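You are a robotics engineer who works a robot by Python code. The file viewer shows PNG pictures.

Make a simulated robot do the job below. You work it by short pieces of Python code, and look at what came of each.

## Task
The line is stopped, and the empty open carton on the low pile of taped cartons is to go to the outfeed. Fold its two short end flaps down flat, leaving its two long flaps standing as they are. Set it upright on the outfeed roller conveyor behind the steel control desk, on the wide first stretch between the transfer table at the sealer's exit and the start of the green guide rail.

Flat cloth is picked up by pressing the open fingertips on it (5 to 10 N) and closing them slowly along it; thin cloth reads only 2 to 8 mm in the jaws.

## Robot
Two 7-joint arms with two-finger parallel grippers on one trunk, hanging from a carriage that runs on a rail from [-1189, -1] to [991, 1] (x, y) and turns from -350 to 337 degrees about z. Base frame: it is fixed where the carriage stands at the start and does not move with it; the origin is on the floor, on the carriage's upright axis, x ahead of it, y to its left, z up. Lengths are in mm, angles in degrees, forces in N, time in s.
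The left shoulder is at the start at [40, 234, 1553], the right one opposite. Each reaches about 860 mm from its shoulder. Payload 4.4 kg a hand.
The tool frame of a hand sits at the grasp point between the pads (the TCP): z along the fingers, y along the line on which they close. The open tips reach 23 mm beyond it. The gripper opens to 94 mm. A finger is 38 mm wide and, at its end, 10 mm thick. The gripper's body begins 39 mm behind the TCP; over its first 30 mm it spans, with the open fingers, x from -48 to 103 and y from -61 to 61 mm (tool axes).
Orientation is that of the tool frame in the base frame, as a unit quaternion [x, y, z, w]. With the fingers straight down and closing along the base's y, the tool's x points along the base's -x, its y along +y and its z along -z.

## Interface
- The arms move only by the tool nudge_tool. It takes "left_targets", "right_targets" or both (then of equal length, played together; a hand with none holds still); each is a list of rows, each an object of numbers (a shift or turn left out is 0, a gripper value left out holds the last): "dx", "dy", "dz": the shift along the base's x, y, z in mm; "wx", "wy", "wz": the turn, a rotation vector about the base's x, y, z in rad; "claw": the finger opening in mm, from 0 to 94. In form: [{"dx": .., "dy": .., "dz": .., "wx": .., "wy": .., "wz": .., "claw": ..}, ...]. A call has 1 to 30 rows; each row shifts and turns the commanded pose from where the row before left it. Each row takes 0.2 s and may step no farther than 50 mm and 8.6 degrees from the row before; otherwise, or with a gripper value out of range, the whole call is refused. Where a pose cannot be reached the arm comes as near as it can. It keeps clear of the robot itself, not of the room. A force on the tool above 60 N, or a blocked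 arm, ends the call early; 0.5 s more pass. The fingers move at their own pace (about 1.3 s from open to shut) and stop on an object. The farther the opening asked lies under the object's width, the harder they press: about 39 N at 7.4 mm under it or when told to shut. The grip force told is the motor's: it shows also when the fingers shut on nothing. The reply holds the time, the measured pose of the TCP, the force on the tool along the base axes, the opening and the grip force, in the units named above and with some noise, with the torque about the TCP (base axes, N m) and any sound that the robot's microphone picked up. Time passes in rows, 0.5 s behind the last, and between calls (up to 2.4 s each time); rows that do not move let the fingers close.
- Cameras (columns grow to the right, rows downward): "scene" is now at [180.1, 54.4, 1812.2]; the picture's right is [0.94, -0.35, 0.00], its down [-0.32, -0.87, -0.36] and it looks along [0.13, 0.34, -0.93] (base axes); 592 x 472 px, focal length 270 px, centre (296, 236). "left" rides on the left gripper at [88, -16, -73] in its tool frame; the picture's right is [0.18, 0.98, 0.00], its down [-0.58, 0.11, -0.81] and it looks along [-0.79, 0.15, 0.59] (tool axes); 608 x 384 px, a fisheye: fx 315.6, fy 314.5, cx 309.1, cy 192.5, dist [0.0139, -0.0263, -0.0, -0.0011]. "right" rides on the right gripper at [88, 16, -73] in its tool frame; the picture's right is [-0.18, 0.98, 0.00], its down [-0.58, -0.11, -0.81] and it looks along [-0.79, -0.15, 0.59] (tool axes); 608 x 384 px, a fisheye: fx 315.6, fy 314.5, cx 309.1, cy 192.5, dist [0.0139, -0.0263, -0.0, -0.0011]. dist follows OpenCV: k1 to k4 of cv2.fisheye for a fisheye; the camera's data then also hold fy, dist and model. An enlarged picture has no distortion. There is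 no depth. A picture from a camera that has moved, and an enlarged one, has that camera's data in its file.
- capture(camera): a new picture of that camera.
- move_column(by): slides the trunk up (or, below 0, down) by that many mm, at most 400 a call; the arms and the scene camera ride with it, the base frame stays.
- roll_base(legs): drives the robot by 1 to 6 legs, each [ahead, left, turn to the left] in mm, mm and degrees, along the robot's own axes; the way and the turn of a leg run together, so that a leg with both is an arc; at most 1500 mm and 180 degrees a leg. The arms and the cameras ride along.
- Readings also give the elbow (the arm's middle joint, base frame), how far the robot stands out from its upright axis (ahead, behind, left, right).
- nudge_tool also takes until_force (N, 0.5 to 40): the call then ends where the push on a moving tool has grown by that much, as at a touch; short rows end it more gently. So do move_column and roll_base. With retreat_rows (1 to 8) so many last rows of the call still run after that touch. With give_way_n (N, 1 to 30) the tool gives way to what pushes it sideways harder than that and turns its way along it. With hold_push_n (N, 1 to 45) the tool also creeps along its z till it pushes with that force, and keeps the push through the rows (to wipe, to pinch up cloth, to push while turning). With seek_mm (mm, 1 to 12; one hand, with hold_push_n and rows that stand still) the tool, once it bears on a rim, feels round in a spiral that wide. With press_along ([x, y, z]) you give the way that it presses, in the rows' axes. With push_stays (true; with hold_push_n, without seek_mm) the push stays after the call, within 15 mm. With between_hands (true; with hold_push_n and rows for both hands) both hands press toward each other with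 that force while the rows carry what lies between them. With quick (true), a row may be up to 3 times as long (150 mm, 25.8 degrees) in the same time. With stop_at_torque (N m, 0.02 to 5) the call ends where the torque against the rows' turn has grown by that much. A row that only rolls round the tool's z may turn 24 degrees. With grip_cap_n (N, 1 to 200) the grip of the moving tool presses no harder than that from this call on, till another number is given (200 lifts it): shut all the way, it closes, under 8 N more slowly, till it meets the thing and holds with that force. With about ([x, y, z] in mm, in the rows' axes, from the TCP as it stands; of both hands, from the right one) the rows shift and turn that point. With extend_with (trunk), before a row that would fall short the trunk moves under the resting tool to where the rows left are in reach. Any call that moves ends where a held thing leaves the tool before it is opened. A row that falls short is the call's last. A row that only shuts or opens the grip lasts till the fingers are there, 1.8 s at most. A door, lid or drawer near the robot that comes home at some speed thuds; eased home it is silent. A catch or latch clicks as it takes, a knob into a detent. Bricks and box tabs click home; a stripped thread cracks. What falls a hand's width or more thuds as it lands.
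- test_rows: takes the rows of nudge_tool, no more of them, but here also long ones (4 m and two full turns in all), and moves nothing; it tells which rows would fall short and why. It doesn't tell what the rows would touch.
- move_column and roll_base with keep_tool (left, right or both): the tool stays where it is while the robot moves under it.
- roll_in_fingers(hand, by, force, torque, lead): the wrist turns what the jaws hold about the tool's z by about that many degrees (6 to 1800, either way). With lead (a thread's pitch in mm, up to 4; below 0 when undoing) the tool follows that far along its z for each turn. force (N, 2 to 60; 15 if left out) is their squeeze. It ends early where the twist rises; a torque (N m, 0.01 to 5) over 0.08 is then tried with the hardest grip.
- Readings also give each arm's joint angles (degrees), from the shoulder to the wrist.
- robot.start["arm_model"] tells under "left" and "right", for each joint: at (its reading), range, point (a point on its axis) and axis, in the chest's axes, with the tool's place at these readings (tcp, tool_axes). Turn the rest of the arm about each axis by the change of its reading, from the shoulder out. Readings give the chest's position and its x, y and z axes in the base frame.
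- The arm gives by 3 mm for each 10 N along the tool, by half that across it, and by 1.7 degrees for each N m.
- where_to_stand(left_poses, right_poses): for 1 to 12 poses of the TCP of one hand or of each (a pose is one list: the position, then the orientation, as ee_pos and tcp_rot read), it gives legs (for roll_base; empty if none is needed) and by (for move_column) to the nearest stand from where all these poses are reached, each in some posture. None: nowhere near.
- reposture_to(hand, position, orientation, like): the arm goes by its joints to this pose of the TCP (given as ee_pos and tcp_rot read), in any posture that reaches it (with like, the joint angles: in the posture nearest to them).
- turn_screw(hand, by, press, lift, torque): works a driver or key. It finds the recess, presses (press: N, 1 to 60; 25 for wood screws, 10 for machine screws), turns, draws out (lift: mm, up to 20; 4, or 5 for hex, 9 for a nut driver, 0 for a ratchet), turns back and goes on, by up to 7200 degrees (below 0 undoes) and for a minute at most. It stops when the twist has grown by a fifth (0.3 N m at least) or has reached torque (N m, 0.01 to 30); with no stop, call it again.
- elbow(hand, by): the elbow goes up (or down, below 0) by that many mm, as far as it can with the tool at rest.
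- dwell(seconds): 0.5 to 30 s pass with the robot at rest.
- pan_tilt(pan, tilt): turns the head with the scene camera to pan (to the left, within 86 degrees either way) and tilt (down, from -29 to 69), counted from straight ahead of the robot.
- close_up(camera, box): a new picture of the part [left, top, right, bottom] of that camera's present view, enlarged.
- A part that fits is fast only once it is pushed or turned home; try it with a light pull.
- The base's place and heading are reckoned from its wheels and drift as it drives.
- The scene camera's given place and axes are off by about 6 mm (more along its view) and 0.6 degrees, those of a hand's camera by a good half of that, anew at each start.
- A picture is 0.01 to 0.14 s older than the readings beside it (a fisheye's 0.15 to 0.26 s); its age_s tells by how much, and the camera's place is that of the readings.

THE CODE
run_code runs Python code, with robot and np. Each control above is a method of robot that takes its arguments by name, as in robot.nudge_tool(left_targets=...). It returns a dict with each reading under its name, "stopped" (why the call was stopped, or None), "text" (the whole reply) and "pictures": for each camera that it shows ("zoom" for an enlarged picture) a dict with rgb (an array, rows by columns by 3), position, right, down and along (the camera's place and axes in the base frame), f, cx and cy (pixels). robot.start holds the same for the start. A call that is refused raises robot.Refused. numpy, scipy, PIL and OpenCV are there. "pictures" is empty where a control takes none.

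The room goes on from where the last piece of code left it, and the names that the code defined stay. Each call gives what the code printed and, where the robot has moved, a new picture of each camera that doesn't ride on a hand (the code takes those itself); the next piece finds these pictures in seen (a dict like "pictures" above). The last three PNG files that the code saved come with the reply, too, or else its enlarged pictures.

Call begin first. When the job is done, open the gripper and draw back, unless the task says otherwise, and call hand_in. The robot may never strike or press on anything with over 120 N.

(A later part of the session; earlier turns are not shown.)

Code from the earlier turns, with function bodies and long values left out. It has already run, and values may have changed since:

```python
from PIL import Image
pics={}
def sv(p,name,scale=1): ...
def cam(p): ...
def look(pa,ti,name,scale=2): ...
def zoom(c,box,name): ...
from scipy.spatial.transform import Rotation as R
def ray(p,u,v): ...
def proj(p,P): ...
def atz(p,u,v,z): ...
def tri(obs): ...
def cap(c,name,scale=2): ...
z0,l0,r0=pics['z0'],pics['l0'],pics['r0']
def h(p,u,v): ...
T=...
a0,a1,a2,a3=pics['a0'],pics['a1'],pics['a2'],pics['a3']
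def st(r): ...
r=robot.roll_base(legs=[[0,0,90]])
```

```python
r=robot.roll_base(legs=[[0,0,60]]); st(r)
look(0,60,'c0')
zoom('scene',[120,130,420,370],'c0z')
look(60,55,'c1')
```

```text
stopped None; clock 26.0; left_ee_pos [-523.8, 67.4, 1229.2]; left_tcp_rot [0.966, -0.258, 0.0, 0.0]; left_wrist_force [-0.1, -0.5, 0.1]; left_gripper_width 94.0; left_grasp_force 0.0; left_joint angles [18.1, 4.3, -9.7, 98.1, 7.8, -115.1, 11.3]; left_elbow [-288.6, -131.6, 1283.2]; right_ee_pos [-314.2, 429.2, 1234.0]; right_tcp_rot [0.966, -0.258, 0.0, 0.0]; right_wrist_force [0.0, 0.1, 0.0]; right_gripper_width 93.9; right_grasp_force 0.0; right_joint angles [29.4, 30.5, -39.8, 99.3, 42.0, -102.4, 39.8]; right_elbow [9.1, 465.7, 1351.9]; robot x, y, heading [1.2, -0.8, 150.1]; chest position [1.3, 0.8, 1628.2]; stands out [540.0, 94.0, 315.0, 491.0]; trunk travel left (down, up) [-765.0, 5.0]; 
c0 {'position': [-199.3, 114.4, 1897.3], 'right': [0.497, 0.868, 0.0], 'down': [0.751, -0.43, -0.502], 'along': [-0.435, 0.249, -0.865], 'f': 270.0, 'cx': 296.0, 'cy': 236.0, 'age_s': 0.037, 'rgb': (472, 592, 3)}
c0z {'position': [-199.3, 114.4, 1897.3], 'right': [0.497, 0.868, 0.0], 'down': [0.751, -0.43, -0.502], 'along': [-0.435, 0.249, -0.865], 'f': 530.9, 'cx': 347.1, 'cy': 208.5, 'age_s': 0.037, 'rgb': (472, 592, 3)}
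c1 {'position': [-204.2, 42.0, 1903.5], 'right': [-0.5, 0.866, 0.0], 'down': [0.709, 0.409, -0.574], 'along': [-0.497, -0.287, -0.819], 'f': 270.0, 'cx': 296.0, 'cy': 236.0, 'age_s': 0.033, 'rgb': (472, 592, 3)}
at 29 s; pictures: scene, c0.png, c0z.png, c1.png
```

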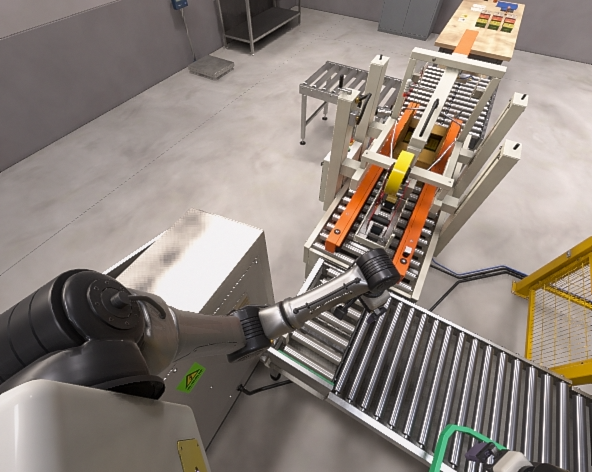

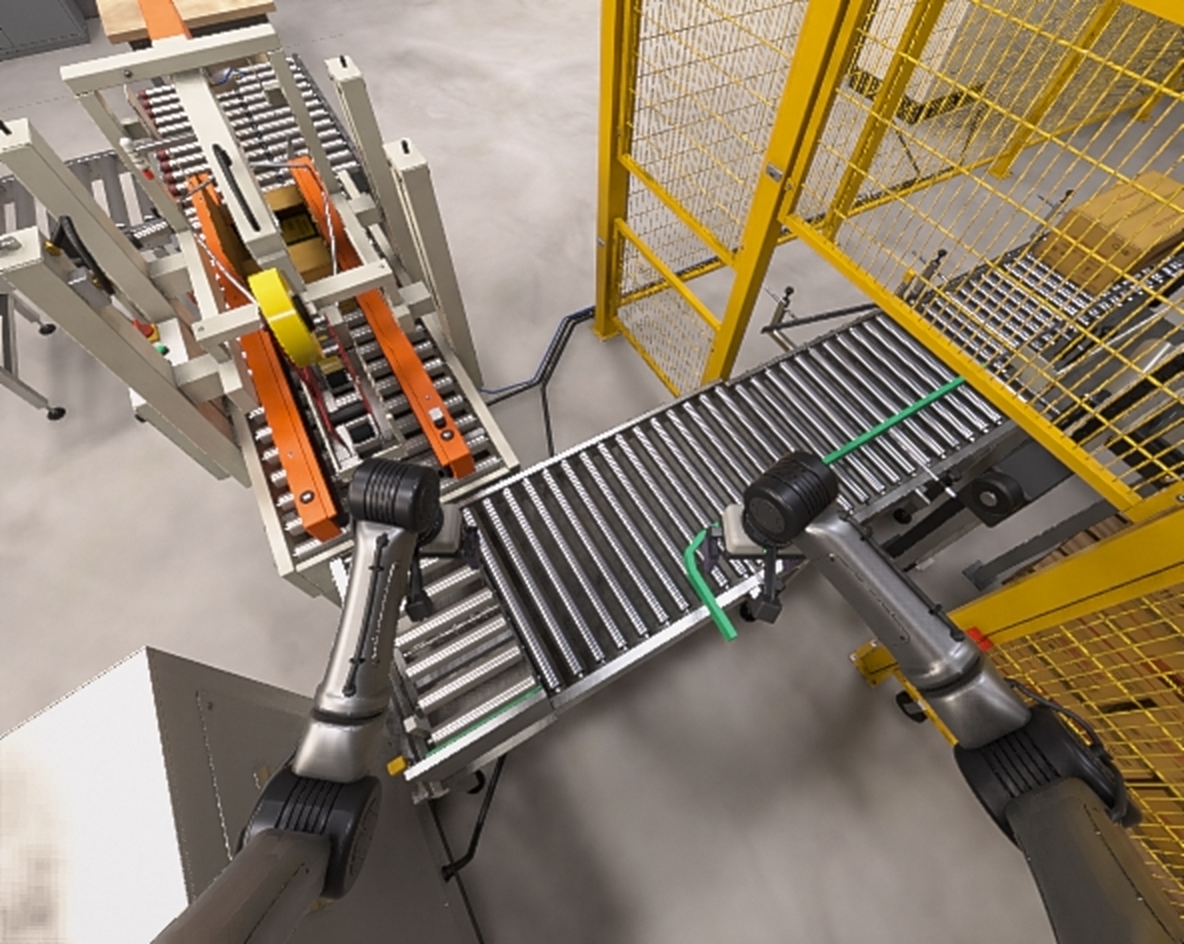

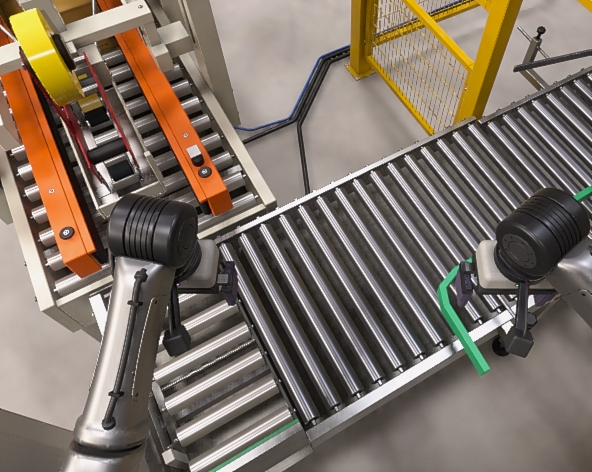

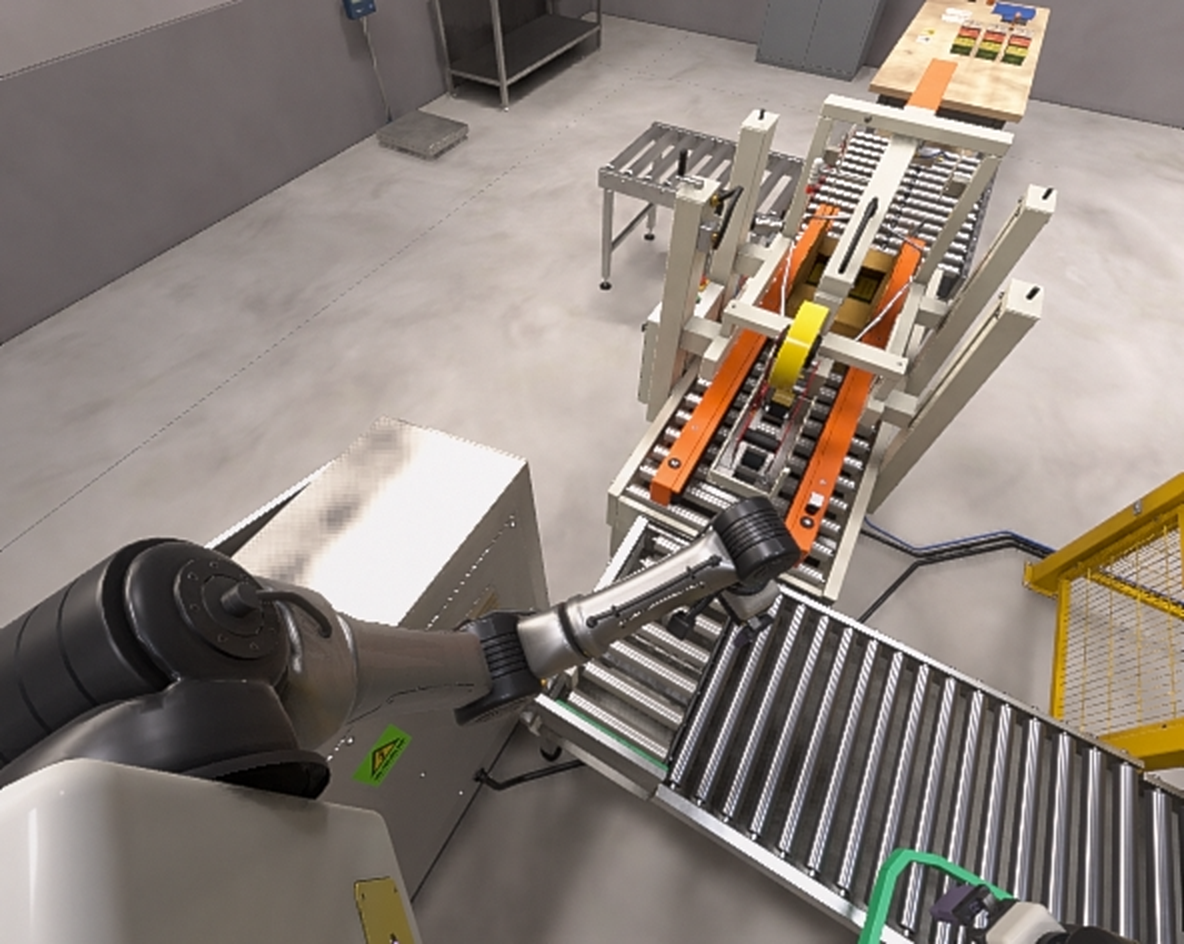

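```python
def state(): return robot.dwell(seconds=0.5)
def slide(dx,turn=0,**kw):
    s=state(); hd=np.radians(s['robot x, y, heading'][2])
    return robot.roll_base(legs=[[dx*np.cos(hd),-dx*np.sin(hd),turn]],**kw)
r=slide(-350); st(r)
look(0,68,'d0')
zoom('scene',[160,140,460,380],'d0z')
cap('right','r1')
```

```text
stopped None; clock 32.0; left_ee_pos [-872.2, 68.8, 1228.9]; left_tcp_rot [0.966, -0.258, 0.001, 0.001]; left_wrist_force [-0.4, -0.1, 0.3]; left_gripper_width 94.0; left_grasp_force 0.0; left_joint angles [18.1, 4.3, -9.7, 98.0, 7.8, -115.1, 11.3]; left_elbow [-635.5, -133.0, 1282.0]; right_ee_pos [-662.7, 429.0, 1234.9]; right_tcp_rot [0.966, -0.258, 0.0, 0.0]; right_wrist_force [-0.1, 0.1, 0.4]; right_gripper_width 93.9; right_grasp_force 0.1; right_joint angles [29.4, 30.6, -39.8, 99.3, 42.0, -102.4, 39.8]; right_elbow [-340.4, 465.6, 1346.3]; robot x, y, heading [-352.3, -0.4, 150.5]; chest position [-348.1, -1.2, 1628.3]; stands out [540.0, 94.0, 315.0, 491.0]; trunk travel left (down, up) [-765.0, 5.0]; 
d0 {'position': [-539.9, 108.5, 1888.1], 'right': [0.497, 0.868, 0.0], 'down': [0.805, -0.461, -0.374], 'along': [-0.324, 0.186, -0.928], 'f': 270.0, 'cx': 296.0, 'cy': 236.0, 'age_s': 0.033, 'rgb': (472, 592, 3)}
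d0z {'position': [-539.9, 108.5, 1888.1], 'right': [0.497, 0.868, 0.0], 'down': [0.805, -0.461, -0.374], 'along': [-0.324, 0.186, -0.928], 'f': 530.9, 'cx': 268.5, 'cy': 188.8, 'age_s': 0.033, 'rgb': (472, 592, 3)}
r1 {'position': [-595.1, 371.4, 1307.7], 'right': [-0.648, -0.762, 0.0], 'down': [-0.45, 0.383, 0.807], 'along': [-0.615, 0.522, -0.591], 'f': 315.6, 'cx': 309.1, 'cy': 192.5, 'fy': 314.5, 'dist': [0.014, -0.026, -0.0, -0.001], 'model': 'fisheye', 'age_s': 0.214, 'rgb': (384, 608, 3)}
at 34 s; pictures: scene, d0.png, d0z.png, r1.png
```

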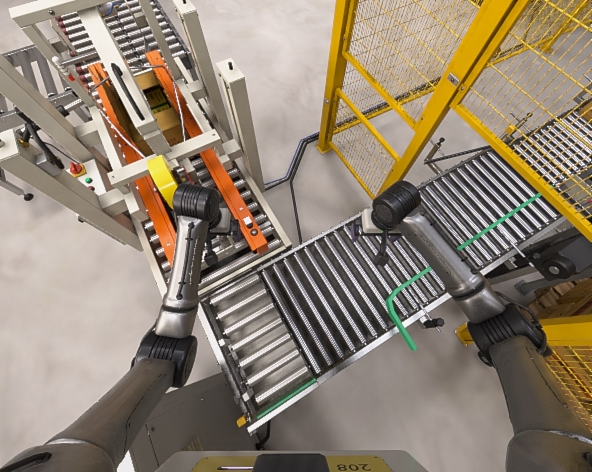

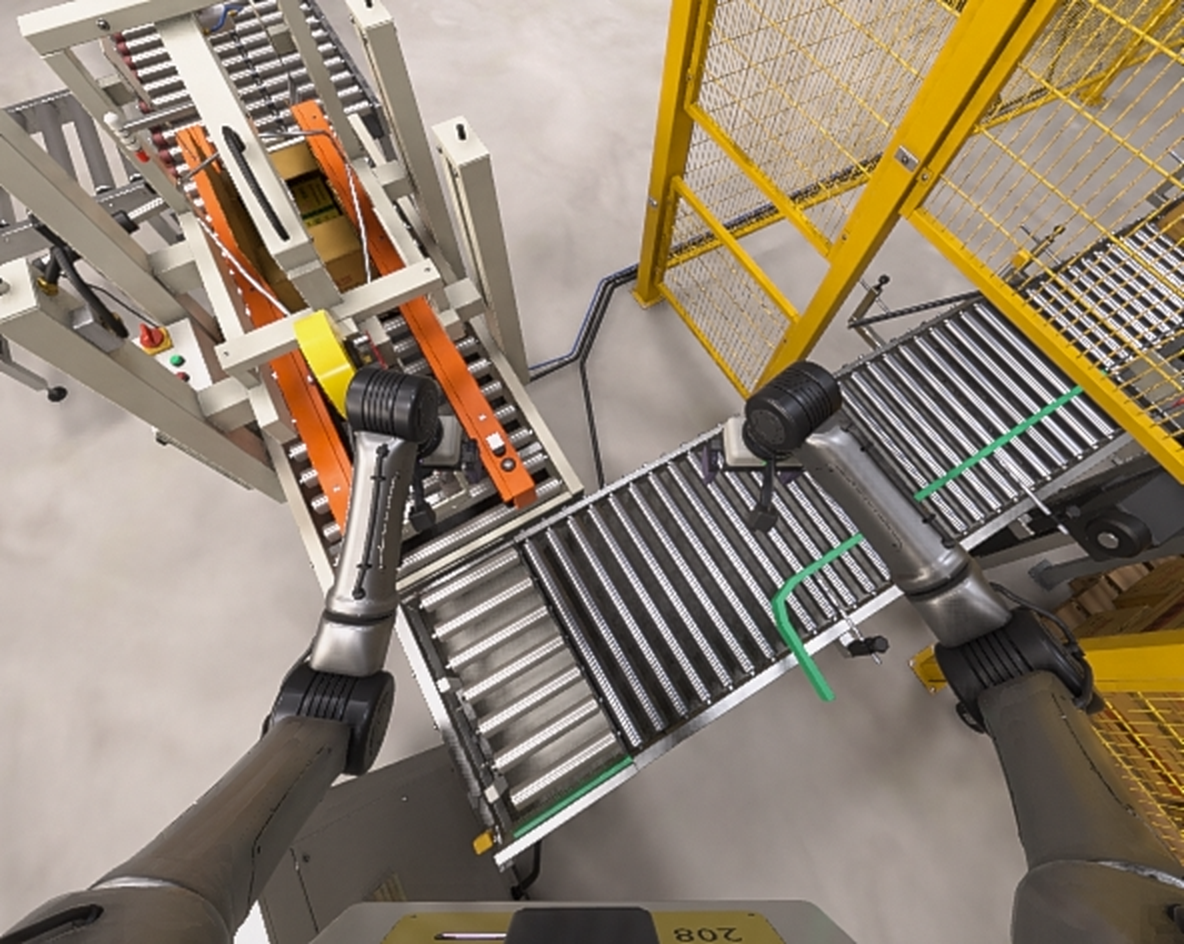

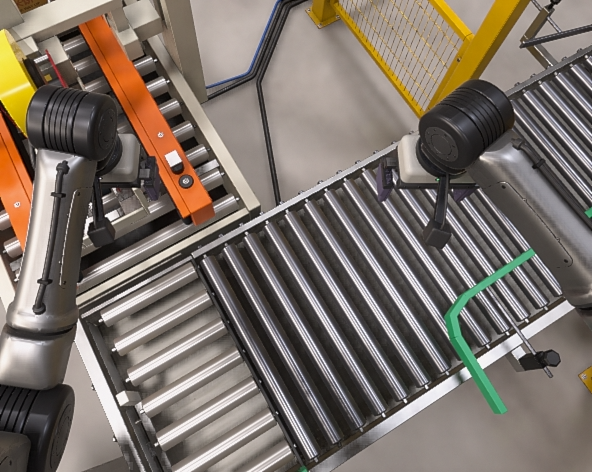

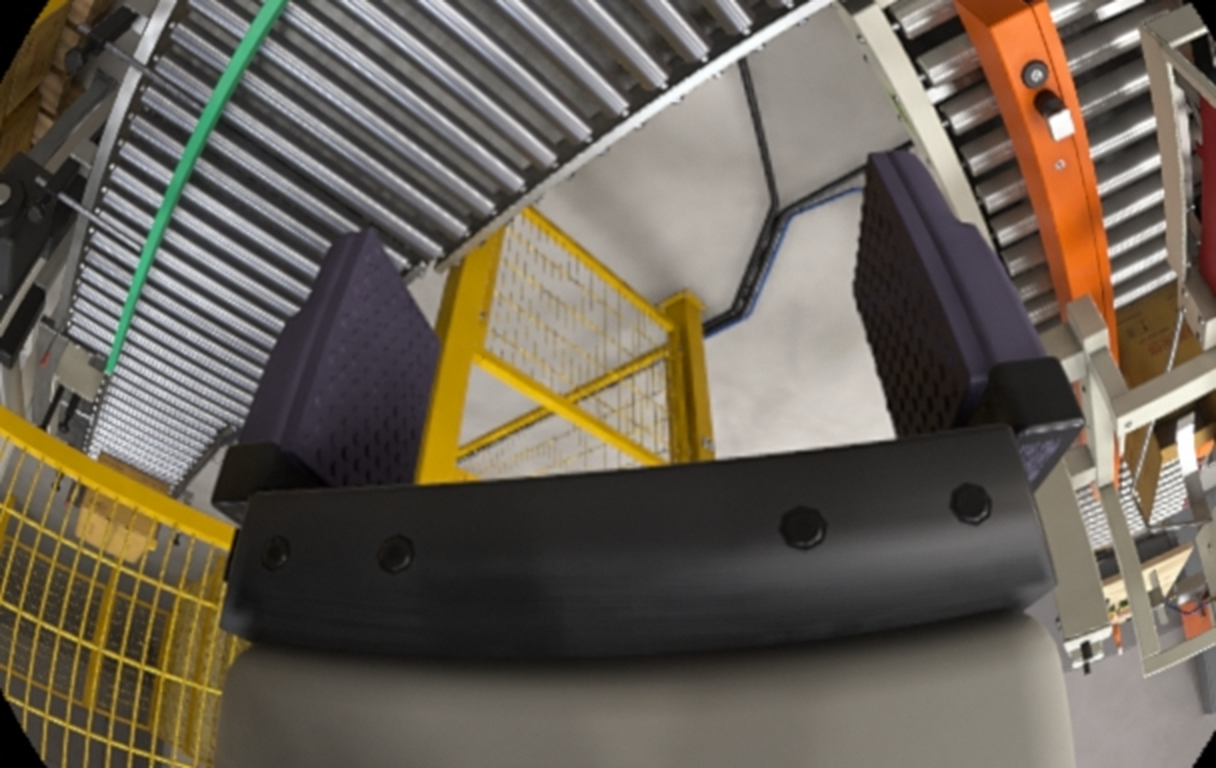

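```python
c0z,d0z,c0,d0,c1,b0,b2=[pics[k] for k in ['c0z','d0z','c0','d0','c1','b0','b2']]
T={
'green tip':[(c0z,483,374),(d0z,500,412),h(b0,757,775),h(b2,594,640)],
'green bend':[(c0z,441,291),(d0z,447,317)],
'roller1 near':[(c0z,313,421),(d0z,314,460)],
'roller1 far':[(c0z,222,247),(d0z,205,258)],
'roller4 near':[(c0z,405,367),(d0z,404,401)],
'roller4 far':[(c0z,281,213),(d0z,289,213)],
'roller3 far':[(c0z,262,223),(d0z,268,224)],
'roller2 far':[(c0z,243,235),(d0z,246,236)],
'sealer corner':[(c0z,276,203),(d0z,260,205)],
'yellow':[h(c0,397,766),h(d0,483,842)],
'tt corner':[h(c0,408,776),h(d0,499,864)],
'fence low':[h(c0,782,221),h(d0,904,214),h(b0,955,379),h(b2,527,248)],
'desk corner':[h(c0,147,647),h(c1,526,459)],
}
for k,v in T.items(): print(k,*tri(v))
```

```text
green tip [-287.2  512.5  700.2] [2.8, 1.5, 3.3, 4.7]
green bend [-496.   544.5  683.2] [2.3, 2.3]
roller1 near [-395.7  137.8  640.9] [1.8, 1.8]
roller1 far [-899.4  135.2  629.8] [1.6, 1.6]
roller4 near [-394.8  375.9  632. ] [7.1, 7.1]
roller4 far [-859.   322.8  743.1] [25.9, 25.9]
roller3 far [-864.7  270.9  727.7] [25.8, 25.8]
roller2 far [-874.4  217.3  695.7] [25.5, 25.5]
sealer corner [-954.4  319.7  623.3] [1.5, 1.5]
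yellow [-415.1 -196.   711.7] [0.7, 0.7]
tt corner [-378.9 -169.2  772.4] [0.3, 0.3]
fence low [-997.5 1094.1 1079.2] [5.5, 3.5, 3.2, 7.8]
desk corner [-700.5 -394.9 1033.4] [5.0, 5.0]
at 34 s; pictures: none, as the robot has not moved
```

```python
r=slide(350); r=robot.roll_base(legs=[[0,0,-150]]); st(r)
r=slide(250); st(r)
look(-10,62,'e0')
```

```text
stopped None; clock 43.1; left_ee_pos [489.9, 203.7, 1229.4]; left_tcp_rot [-0.001, 1.0, 0.0, 0.001]; left_wrist_force [0.4, -0.1, 0.7]; left_gripper_width 94.0; left_grasp_force 0.1; left_joint angles [18.1, 4.3, -9.7, 98.0, 7.8, -115.1, 11.3]; left_elbow [188.6, 256.3, 1282.0]; right_ee_pos [490.0, -216.3, 1234.6]; right_tcp_rot [-0.001, 1.0, 0.0, 0.0]; right_wrist_force [-0.1, -0.5, 0.3]; right_gripper_width 93.9; right_grasp_force 0.0; right_joint angles [29.4, 30.6, -39.7, 99.4, 42.0, -102.4, 39.8]; right_elbow [227.9, -405.3, 1349.4]; robot x, y, heading [4.2, -0.2, -0.0]; chest position [3.4, -0.0, 1628.6]; stands out [540.0, 94.0, 315.0, 491.0]; trunk travel left (down, up) [-765.0, 5.0]; 
stopped None; clock 45.6; left_ee_pos [737.7, 202.4, 1230.1]; left_tcp_rot [-0.001, 1.0, 0.0, 0.001]; left_wrist_force [0.4, -0.6, 0.7]; left_gripper_width 94.0; left_grasp_force 0.1; left_joint angles [18.1, 4.3, -9.7, 98.0, 7.8, -115.1, 11.3]; left_elbow [433.8, 257.1, 1281.1]; right_ee_pos [733.8, -216.1, 1234.8]; right_tcp_rot [-0.001, 1.0, 0.0, 0.0]; right_wrist_force [0.5, 0.4, -0.4]; right_gripper_width 93.9; right_grasp_force 0.1; right_joint angles [29.4, 30.5, -39.7, 99.3, 42.0, -102.4, 39.8]; right_elbow [470.4, -408.5, 1350.3]; robot x, y, heading [245.1, 0.8, 0.1]; chest position [249.7, 0.2, 1626.8]; stands out [540.0, 94.0, 315.0, 490.0]; trunk travel left (down, up) [-765.0, 5.0]; 
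e0 {'position': [476.1, -11.2, 1894.8], 'right': [-0.173, -0.985, 0.0], 'down': [-0.869, 0.153, -0.471], 'along': [0.464, -0.081, -0.882], 'f': 270.0, 'cx': 296.0, 'cy': 236.0, 'age_s': 0.039, 'rgb': (472, 592, 3)}
at 47 s; pictures: scene, e0.png
```

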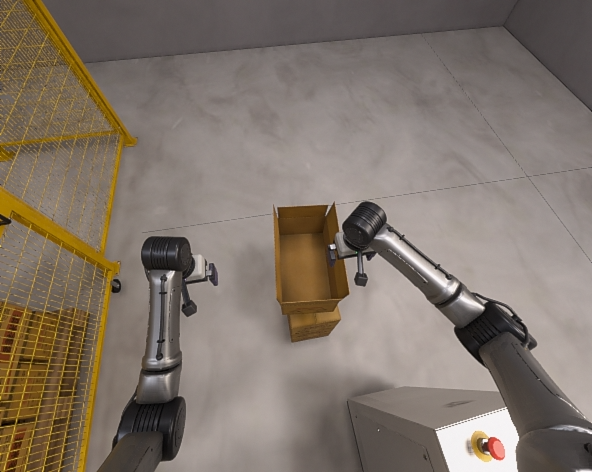

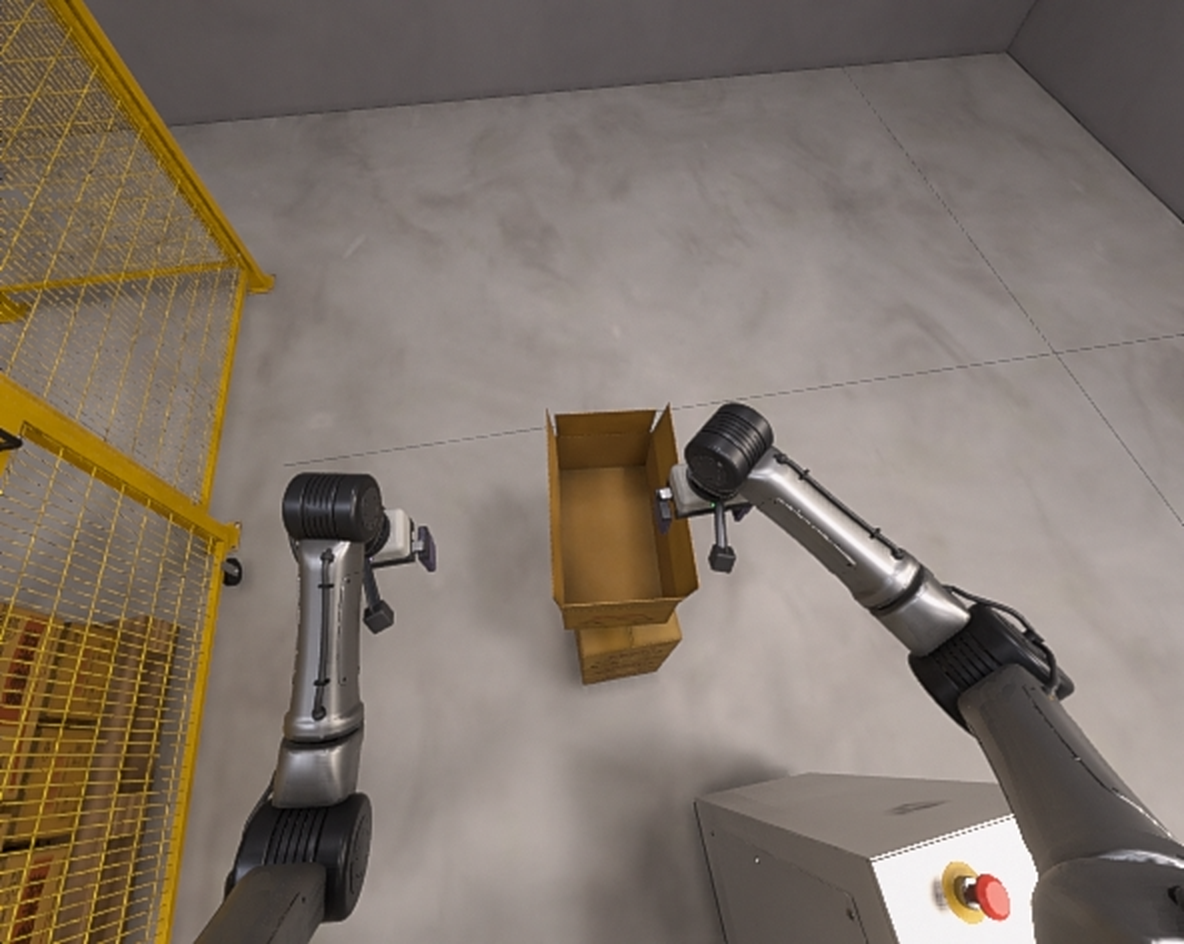

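```python
r=robot.nudge_tool(right_targets=[{'dy':-35}]*4)
def zoomat(c,P,half,name):
    p=robot.capture(camera=c)['pictures'][c]
    u,v=proj(p,P)[0]; H,W=p['rgb'].shape[:2]
    hw=half; hh=half*H/W
    u=min(max(u,hw),W-hw); v=min(max(v,hh),H-hh)
    r=robot.close_up(camera=c,box=[int(u-hw),int(v-hh),int(u+hw),int(v+hh)])
    q=r['pictures']['zoom']; sv(q,name,2); return q
zoomat('scene',[950,-145,780],85,'e1')
r=slide(300); st(r)
robot.pan_tilt(pan=-10,tilt=69)
zoomat('scene',[965,-145,780],95,'e2')
r=robot.move_column(by=-200); st(r)
zoomat('scene',[965,-145,780],115,'e3')
```

```text
stopped None; clock 51.2; left_ee_pos [1035.6, 199.1, 1230.5]; left_tcp_rot [0.002, 1.0, 0.001, -0.001]; left_wrist_force [0.3, -0.1, 0.7]; left_gripper_width 94.0; left_grasp_force 0.1; left_joint angles [18.1, 4.3, -9.7, 98.0, 7.8, -115.1, 11.3]; left_elbow [733.3, 258.2, 1281.3]; right_ee_pos [1030.4, -359.3, 1237.1]; right_tcp_rot [0.002, 1.0, 0.0, 0.001]; right_wrist_force [-0.6, -0.8, -0.2]; right_gripper_width 93.9; right_grasp_force 0.0; right_joint angles [25.3, 44.2, -31.8, 96.0, 49.8, -95.7, 26.8]; right_elbow [729.6, -482.6, 1385.8]; robot x, y, heading [544.7, 1.5, -0.0]; chest position [546.7, 0.2, 1627.6]; stands out [537.0, 94.0, 315.0, 567.0]; trunk travel left (down, up) [-765.0, 5.0]; 
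stopped None; clock 55.3; left_ee_pos [1035.7, 199.8, 1030.2]; left_tcp_rot [0.002, 1.0, 0.001, -0.001]; left_wrist_force [-0.6, -0.3, -0.5]; left_gripper_width 94.0; left_grasp_force 0.0; left_joint angles [18.0, 4.3, -9.7, 98.1, 7.8, -115.1, 11.3]; left_elbow [733.0, 255.8, 1084.3]; right_ee_pos [1031.2, -358.0, 1035.2]; right_tcp_rot [0.002, 1.0, 0.0, 0.001]; right_wrist_force [0.0, 0.2, 0.4]; right_gripper_width 93.9; right_grasp_force 0.2; right_joint angles [25.2, 44.1, -31.7, 96.0, 49.7, -95.7, 26.8]; right_elbow [729.3, -484.0, 1184.2]; robot x, y, heading [547.3, 1.6, -0.1]; chest position [548.0, 0.7, 1428.5]; stands out [537.0, 94.0, 315.0, 567.0]; trunk travel left (down, up) [-565.0, 205.0];
at 55 s; pictures: scene, e1.png, e2.png, e3.png
```

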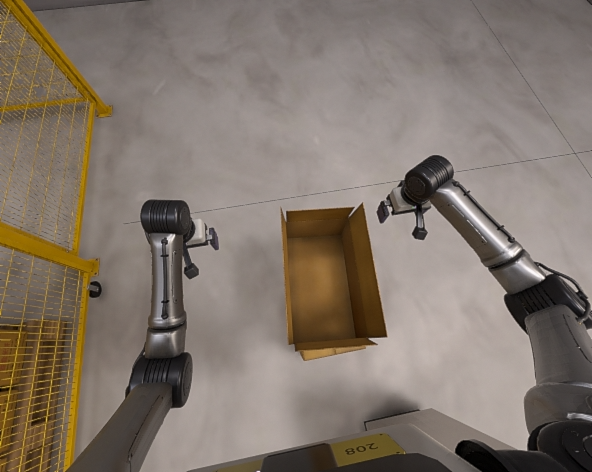

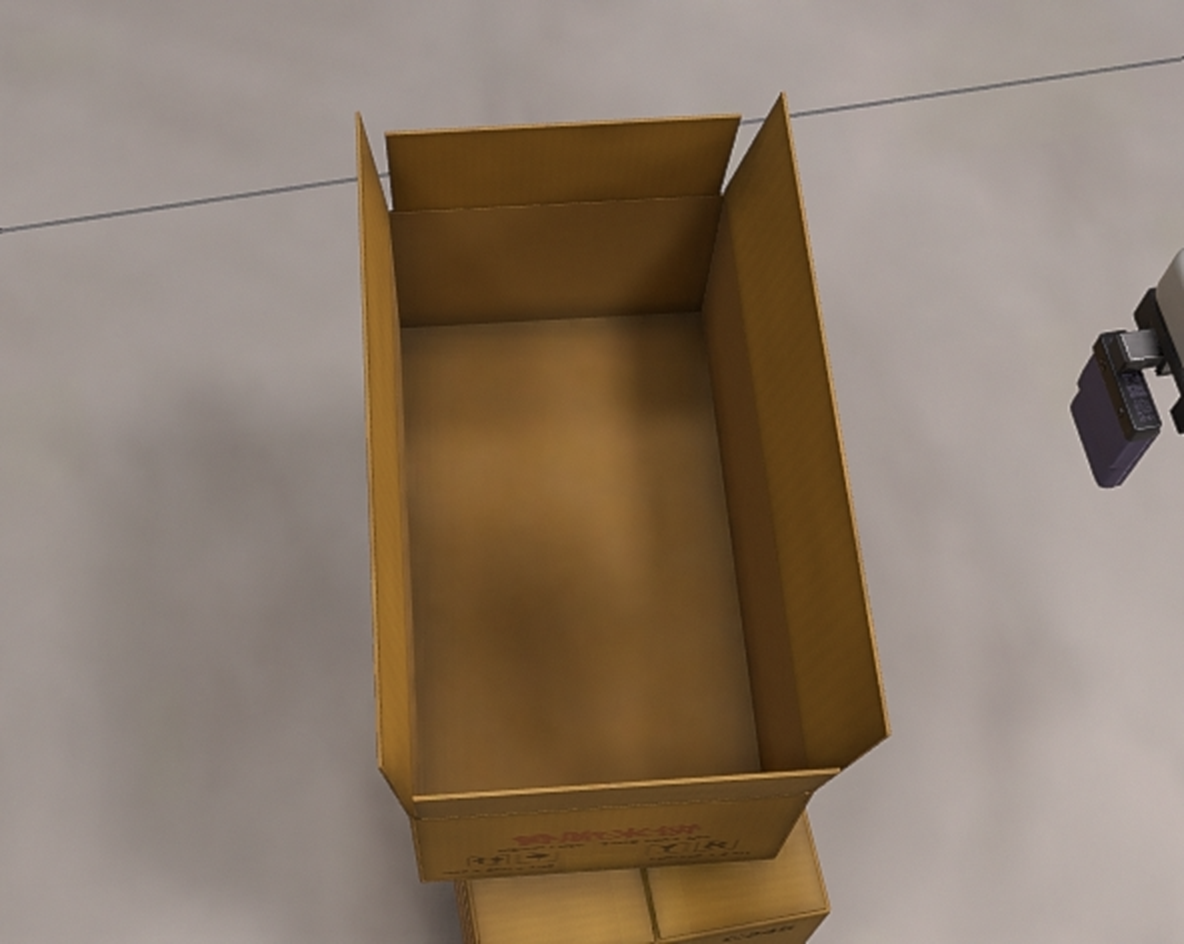

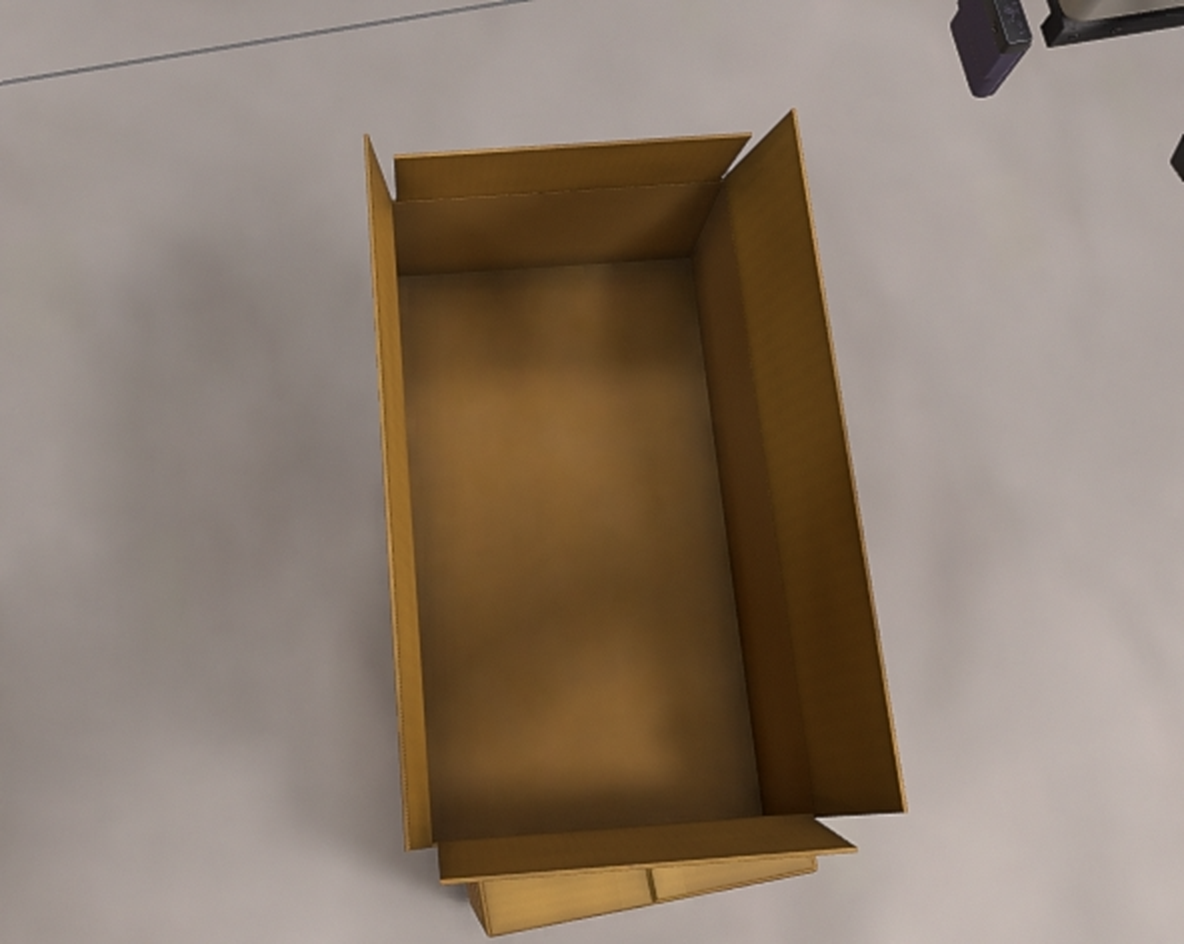

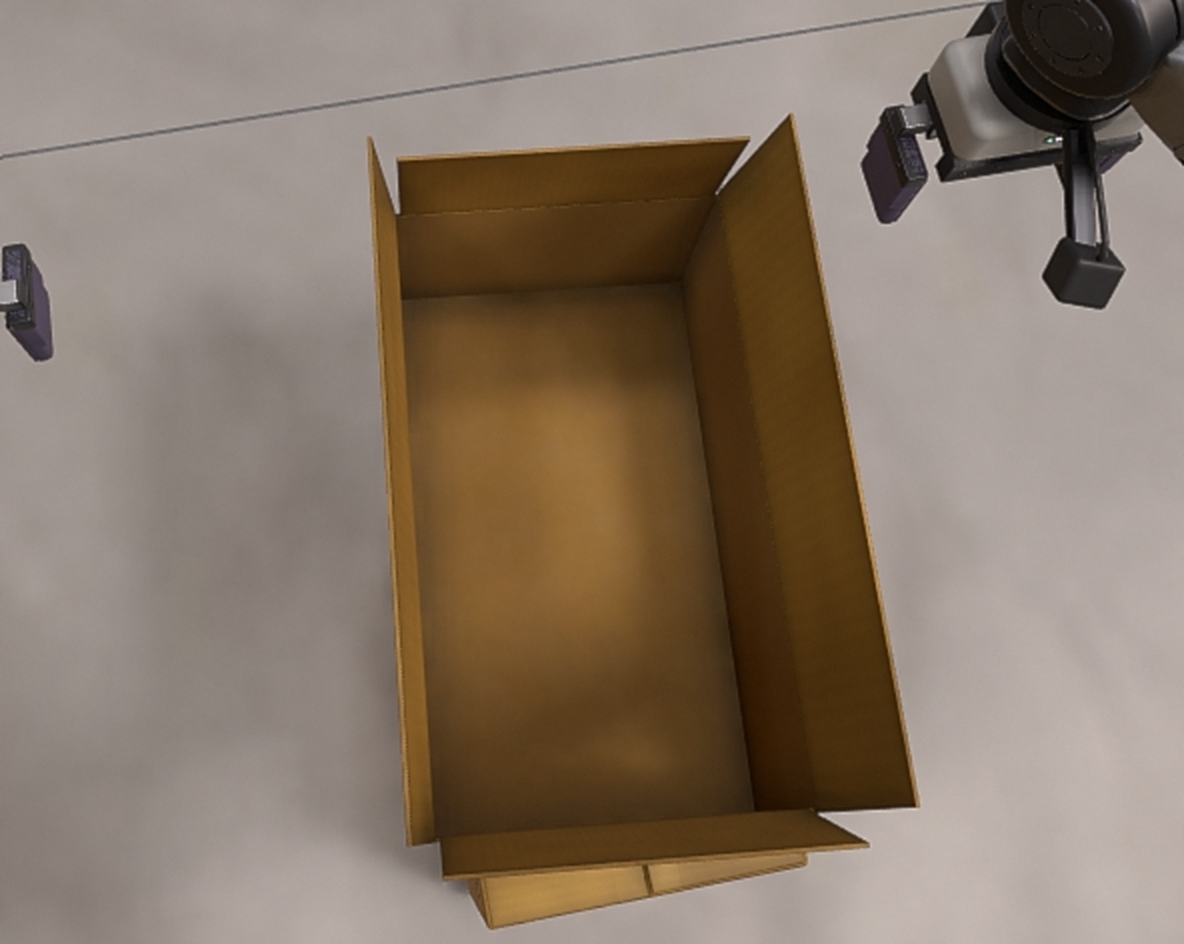

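```python
from scipy.optimize import least_squares
names=['cx','cy','yaw','z0','L','W','H','F','aN','aF','aL','aR','ins']
def model(x):
    cx,cy,yaw,zb,L,W,H,F,aN,aF,aL,aR,ins=x[:13]
    aN,aF,aL,aR=np.radians([aN,aF,aL,aR]); P={}
    for e,se,a in (('n',-1,aN),('f',1,aF)):
        for s,ss in (('L',1),('R',-1)):
            P[e+'b'+s]=[se*L/2,ss*W/2,0]
            P[e+'i'+s]=[se*(L/2-2),ss*(W/2-2),4]
            P[e+'c'+s]=[se*L/2,ss*W/2,H]
            P[e+'f'+s]=[se*(L/2+F*np.sin(a)),ss*(W/2-ins),H+F*np.cos(a)]
            b=aL if s=='L' else aR
            P[s+'L'+e]=[se*(L/2-ins),ss*(W/2+F*np.sin(b)),H+F*np.cos(b)]
    Rz=R.from_euler('z',yaw,degrees=True).as_matrix()
    return {k:Rz@np.array(v)+[cx,cy,zb] for k,v in P.items()}
def corr(p,d):
    q=dict(p); M=np.array([p['right'],p['down'],p['along']]).T
    q['position']=np.array(p['position'])+M@d[:3]
    M2=M@R.from_rotvec(np.radians(d[3:6])).as_matrix()
    q['right'],q['down'],q['along']=M2.T; return q
def H2(d): return {k:(u/2-.25,v/2-.25) for k,(u,v) in d.items()}
OBS=[
('z0',0,{'nbR':(335,342),'nbL':(203,329),'ncR':(351,300),'ncL':(204,288),'nfR':(362,279),'nfL':(206,264),'RLn':(382,269),'LLn':(195,251),'fcR':(347,101),'fcL':(227,92),'RLf':(372,61),'LLf':(221,48),'ffL':(230,56),'ffR':(356,66),'fiR':(334,153),'fiL':(224,145)}),
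('e1',0,H2({'LLf':(358,113),'ffL':(386,133),'ffR':(740,116),'RLf':(783,93),'fcL':(391,210),'fcR':(722,195),'fiL':(401,328),'fiR':(701,310),'LLn':(379,767),'RLn':(889,735),'nfL':(414,798),'nfR':(839,770),'ncL':(414,818),'ncR':(810,793),'nbL':(420,881),'nbR':(775,857)})),
('e2',0,H2({'LLf':(366,135),'ffL':(395,156),'ffR':(751,134),'RLf':(794,109),'fcL':(395,202),'fcR':(724,179),'fiL':(399,277),'fiR':(692,257),'LLn':(406,850),'RLn':(906,811),'nfL':(441,882),'nfR':(857,850),'ncL':(436,843),'ncR':(815,815)})),
('e3',0,H2({'LLf':(370,137),'ffL':(398,158),'ffR':(749,138),'RLf':(792,114),'fcL':(398,214),'fcR':(718,193),'fiL':(402,300),'fiR':(682,281),'LLn':(408,845),'RLn':(918,806),'nfL':(443,879),'nfR':(869,845),'ncL':(437,840),'ncR':(814,810)})),
('r0',2,H2({'nbR':(670,27),'nbL':(906,33),'ncR':(691,111),'nfR':(711,182),'nfL':(1049,190),'RLn':(662,208),'LLn':(1063,215),'fcR':(690,424),'fcL':(868,417),'fiR':(690,320),'fiL':(843,315)})),
('l0',1,H2({'nbR':(190,137),'nbL':(408,165),'ncR':(102,259),'nfR':(31,359),'RLn':(17,369),'RLf':(172,565)})),
]
def fit(OBS,x0):
    n=len(OBS)
    def res(x):
        P=model(x); out=[]
        for i,(nm,ci,ob) in enumerate(OBS):
            d=x[13+6*ci:19+6*ci]+x[31+6*i:37+6*i]
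            q=corr(pics[nm],d)
            ks=list(ob); out+= list(((proj(q,[P[k] for k in ks])-np.array([ob[k] for k in ks]))/1.0).ravel())
        for ci in range(3):
            s=1 if ci==0 else .55
            out+=list(x[13+6*ci:19+6*ci]/(s*np.array([4,4,7,.45,.45,.45])))
        for i in range(n): out+=list(x[31+6*i:37+6*i]/np.array([1.5,1.5,1.5,.12,.12,.12]))
        return np.array(out)
    s=least_squares(res,np.r_[x0,np.zeros(18+6*n)],loss='soft_l1')
    C=np.linalg.pinv(s.jac.T@s.jac)
    print({k:(round(v,1),round(np.sqrt(C[i,i]),1)) for i,(k,v) in enumerate(zip(names,s.x))}); print('cams',s.x[13:31].reshape(3,6).round(2)); print('rms',np.sqrt(np.mean(s.fun**2)))
    return s.x
X=fit(OBS,[970,-145,-6,560,450,245,185,122,8,0,10,14,2])
for k,v in model(X).items(): print(k,v.round())
```

```text
{'cx': (np.float64(957.9), np.float64(4.3)), 'cy': (np.float64(-153.5), np.float64(2.8)), 'yaw': (np.float64(-6.0), np.float64(0.2)), 'z0': (np.float64(565.3), np.float64(5.1)), 'L': (np.float64(439.7), np.float64(2.7)), 'W': (np.float64(242.0), np.float64(1.5)), 'H': (np.float64(178.8), np.float64(1.9)), 'F': (np.float64(123.2), np.float64(1.5)), 'aN': (np.float64(8.4), np.float64(0.3)), 'aF': (np.float64(-7.9), np.float64(0.4)), 'aL': (np.float64(7.4), np.float64(0.3)), 'aR': (np.float64(13.1), np.float64(0.4)), 'ins': (np.float64(1.8), np.float64(0.5))}
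cams [[ 3.56  3.54 -4.92 -0.04  0.33 -0.25]
 [ 0.57 -1.37  0.12  0.01  0.06  0.35]
 [ 0.52  2.52  3.07 -0.13 -0.07  0.06]]
rms 0.8554679081357031
nbL [752. -10. 565.]
niL [754. -12. 569.]
ncL [752. -10. 744.]
nfL [734. -10. 866.]
LLn [755.   5. 866.]
nbR [ 727. -251.  565.]
niR [ 729. -249.  569.]
ncR [ 727. -251.  744.]
nfR [ 709. -247.  866.]
RLn [ 726. -279.  864.]
fbL [1189.  -56.  565.]
fiL [1187.  -58.  569.]
fcL [1189.  -56.  744.]
ffL [1172.  -56.  866.]
LLf [1189.  -40.  866.]
fbR [1164. -297.  565.]
fiR [1162. -295.  569.]
fcR [1164. -297.  744.]
ffR [1147. -293.  866.]
RLf [1159. -324.  864.]
at 55 s; pictures: none, as the robot has not moved
```

```python
X0=X.copy()
def pose(s,hand): return np.array(s[hand+'_ee_pos'],float),R.from_quat(s[hand+'_tcp_rot'])
def rows_between(p0,R0,p1,R1,step=30,ang=6,n=None):
    dv=(R1*R0.inv()).as_rotvec(); dp=np.array(p1)-p0
    if n is None: n=max(1,int(np.ceil(max(np.linalg.norm(dp)/step,np.degrees(np.linalg.norm(dv))/ang))))
    return [dict(zip(['dx','dy','dz','wx','wy','wz'],map(float,np.r_[dp/n,dv/n]))) for _ in range(n)]
def path_rows(s,hand,wps,step=30,ang=6):
    p,Q=pose(s,hand); rows=[]
    for p1,R1 in wps:
        if R1 is None: R1=Q
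        rows+=rows_between(p,Q,np.array(p1,float),R1,step,ang); p,Q=np.array(p1,float),R1
    return rows
def brief(r):
    print('t',r['clock'],'stopped',r['stopped'])
    for hd in ('left','right'):
        print(' ',hd,r[hd+'_ee_pos'],r[hd+'_tcp_rot'],'F',r[hd+'_wrist_force'],'M',r[hd+'_moment'],'w',r[hd+'_gripper_width'],r[hd+'_grasp_force'],'elb',r[hd+'_elbow'],'q',r[hd+'_joint angles'])
    for k in r:
        if k not in robot.start and 'allow a turn' not in k: print(' ',k,r[k])
def go(hand,wps,step=30,ang=6,claw=None,**kw):
    rows=path_rows(state(),hand,wps,step,ang)
    if claw is not None: rows[0]['claw']=claw
    for i in range(0,len(rows),30):
        r=robot.nudge_tool(**{hand+'_targets':rows[i:i+30]},**kw)
        if r['stopped']: break
    return r
def test(hand,wps):
    s=state(); p,Q=pose(s,hand); rows=[]
    for p1,R1 in wps:
        rows+=rows_between(p,Q,np.array(p1,float),R1,n=1); p,Q=np.array(p1,float),R1
    r=robot.test_rows(**{hand+'_targets':rows}); print(r['text'])
DOWN=R.from_quat([0,1,0,0])
def RZ(x=None): return R.from_euler('z',(X if x is None else x)[2],degrees=True)
def W(l): # carton local (origin: centre at crease height) to base
    return RZ().apply(l)+[X[0],X[1],X[3]+X[6]]
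def ori(roll=0,pitch=0): return RZ()*R.from_euler('x',roll,degrees=True)*R.from_euler('y',pitch,degrees=True)*DOWN
def longgrip(side,rad,lx=0):
    ss=1 if side=='L' else -1; a=X[10] if side=='L' else X[11]
    return W([lx,ss*(X[5]/2+rad*np.sin(np.radians(a))),rad*np.cos(np.radians(a))]),ori(roll=-ss*a)
r=slide(150); st(r)
print(longgrip('L',100),longgrip('L',100)[1].as_matrix().round(2))
test('left',[longgrip('L',220),longgrip('L',100)])
o=ori()
test('right',[(W([0,-10,260]),o),(W([-290,-10,220]),o),(W([-290,-10,105]),o),(W([-170,-10,80]),o),(W([-140,-10,-40]),o),(W([-140,-10,200]),o),(W([270,-10,200]),o),(W([270,-10,105]),o),(W([140,-10,-40]),o)])
```

```text
stopped None; clock 57.0; left_ee_pos [1190.2, 198.9, 1030.9]; left_tcp_rot [0.002, 1.0, 0.001, 0.0]; left_wrist_force [1.3, 0.7, -0.2]; left_gripper_width 94.0; left_grasp_force 0.1; left_joint angles [18.1, 4.3, -9.7, 97.9, 7.8, -115.0, 11.3]; left_elbow [881.7, 257.0, 1085.9]; right_ee_pos [1184.5, -359.4, 1038.0]; right_tcp_rot [0.002, 1.0, 0.0, 0.002]; right_wrist_force [1.1, -0.3, 0.5]; right_gripper_width 93.9; right_grasp_force 0.0; right_joint angles [25.2, 44.1, -31.7, 96.0, 49.8, -95.7, 26.7]; right_elbow [878.8, -481.5, 1185.4]; robot x, y, heading [696.0, -1.0, -0.5]; chest position [699.4, 0.6, 1429.1]; stands out [540.0, 94.0, 315.0, 567.0]; trunk travel left (down, up) [-566.0, 204.0]; 
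(array([971.91324457, -20.35372838, 843.31553738]), Rotation.from_matrix(array([[-9.94540025e-01,  1.03483391e-01, -1.34657499e-02],
                            [ 1.04355827e-01,  9.86225467e-01, -1.28332338e-01],
                            [-8.67361738e-19, -1.29036876e-01, -9.91639796e-01]]))) [[-0.99  0.1  -0.01]
 [ 0.1   0.99 -0.13]
 [-0.   -0.13 -0.99]]
every row is in reach
every row is in reach
at 58 s; pictures: scene
```

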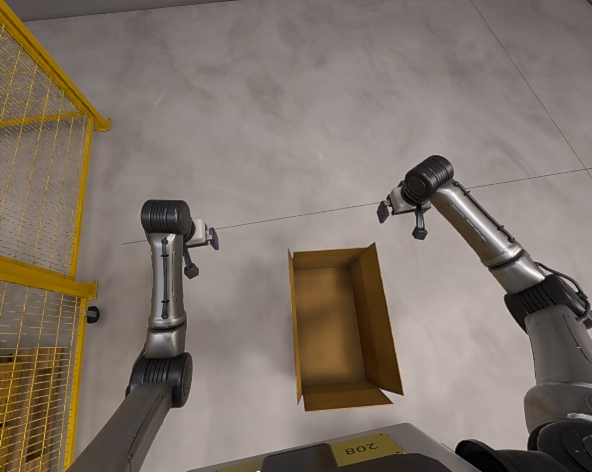

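```python
from PIL import ImageDraw
EDGES=[('nbL','nbR'),('fbL','fbR'),('nbL','fbL'),('nbR','fbR'),('ncL','ncR'),('fcL','fcR'),('ncL','fcL'),('ncR','fcR'),('nfL','nfR'),('ffL','ffR'),('LLn','LLf'),('RLn','RLf'),('ncL','nfL'),('ncR','nfR'),('fcL','ffL'),('fcR','ffR'),('ncL','LLn'),('fcL','LLf'),('ncR','RLn'),('fcR','RLf')]
def overlay(name,ci,x=None,extra=()):
    x=X if x is None else x
    p=pics[name]; q=corr(p,X0[13+6*ci:19+6*ci]); P=model(x)
    im=Image.fromarray(p['rgb']); im=im.resize((im.width*2,im.height*2),Image.LANCZOS); d=ImageDraw.Draw(im)
    for a,b in EDGES:
        pts=proj(q,P[a]+np.linspace(0,1,15)[:,None]*(P[b]-P[a]))*2+.5
        for u,v in pts: d.ellipse([u-1.2,v-1.2,u+1.2,v+1.2],fill=(0,255,255))
    for e in extra:
        u,v=proj(q,e)[0]*2+.5; d.ellipse([u-3,v-3,u+3,v+3],outline=(255,0,0))
    im.save(name+'.png')
def capq(c,name):
    p=robot.capture(camera=c)['pictures'][c]; sv(p,name,2); return p
zoomat('scene',W([0,0,40]),120,'f0'); overlay('f0',0)
r=go('left',[longgrip('L',200)],claw=60); brief(r)
capq('left','l1'); overlay('l1',1)
zoomat('scene',W([0,0,40]),120,'f1'); overlay('f1',0,extra=[r['left_ee_pos']])
```

```text
t 61.2 stopped None
  left [972.2, -5.5, 943.4] [0.05, 0.997, -0.062, -0.003] F [0.1, -0.5, 0.5] M [-0.02, -0.01, 0.0] w 60.0 0.2 elb [693.0, 173.6, 1061.6] q [-11.2, -7.0, -32.0, 109.4, -5.3, -100.3, 23.6]
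  right [1179.8, -358.8, 1036.9] [0.002, 1.0, 0.0, 0.001] F [0.0, 0.1, 0.1] M [-0.01, -0.01, -0.03] w 93.9 0.2 elb [878.9, -483.6, 1183.6] q [25.2, 44.1, -31.7, 96.0, 49.7, -95.7, 26.8]
at 61 s; pictures: scene, f0.png, l1.png, f1.png
```

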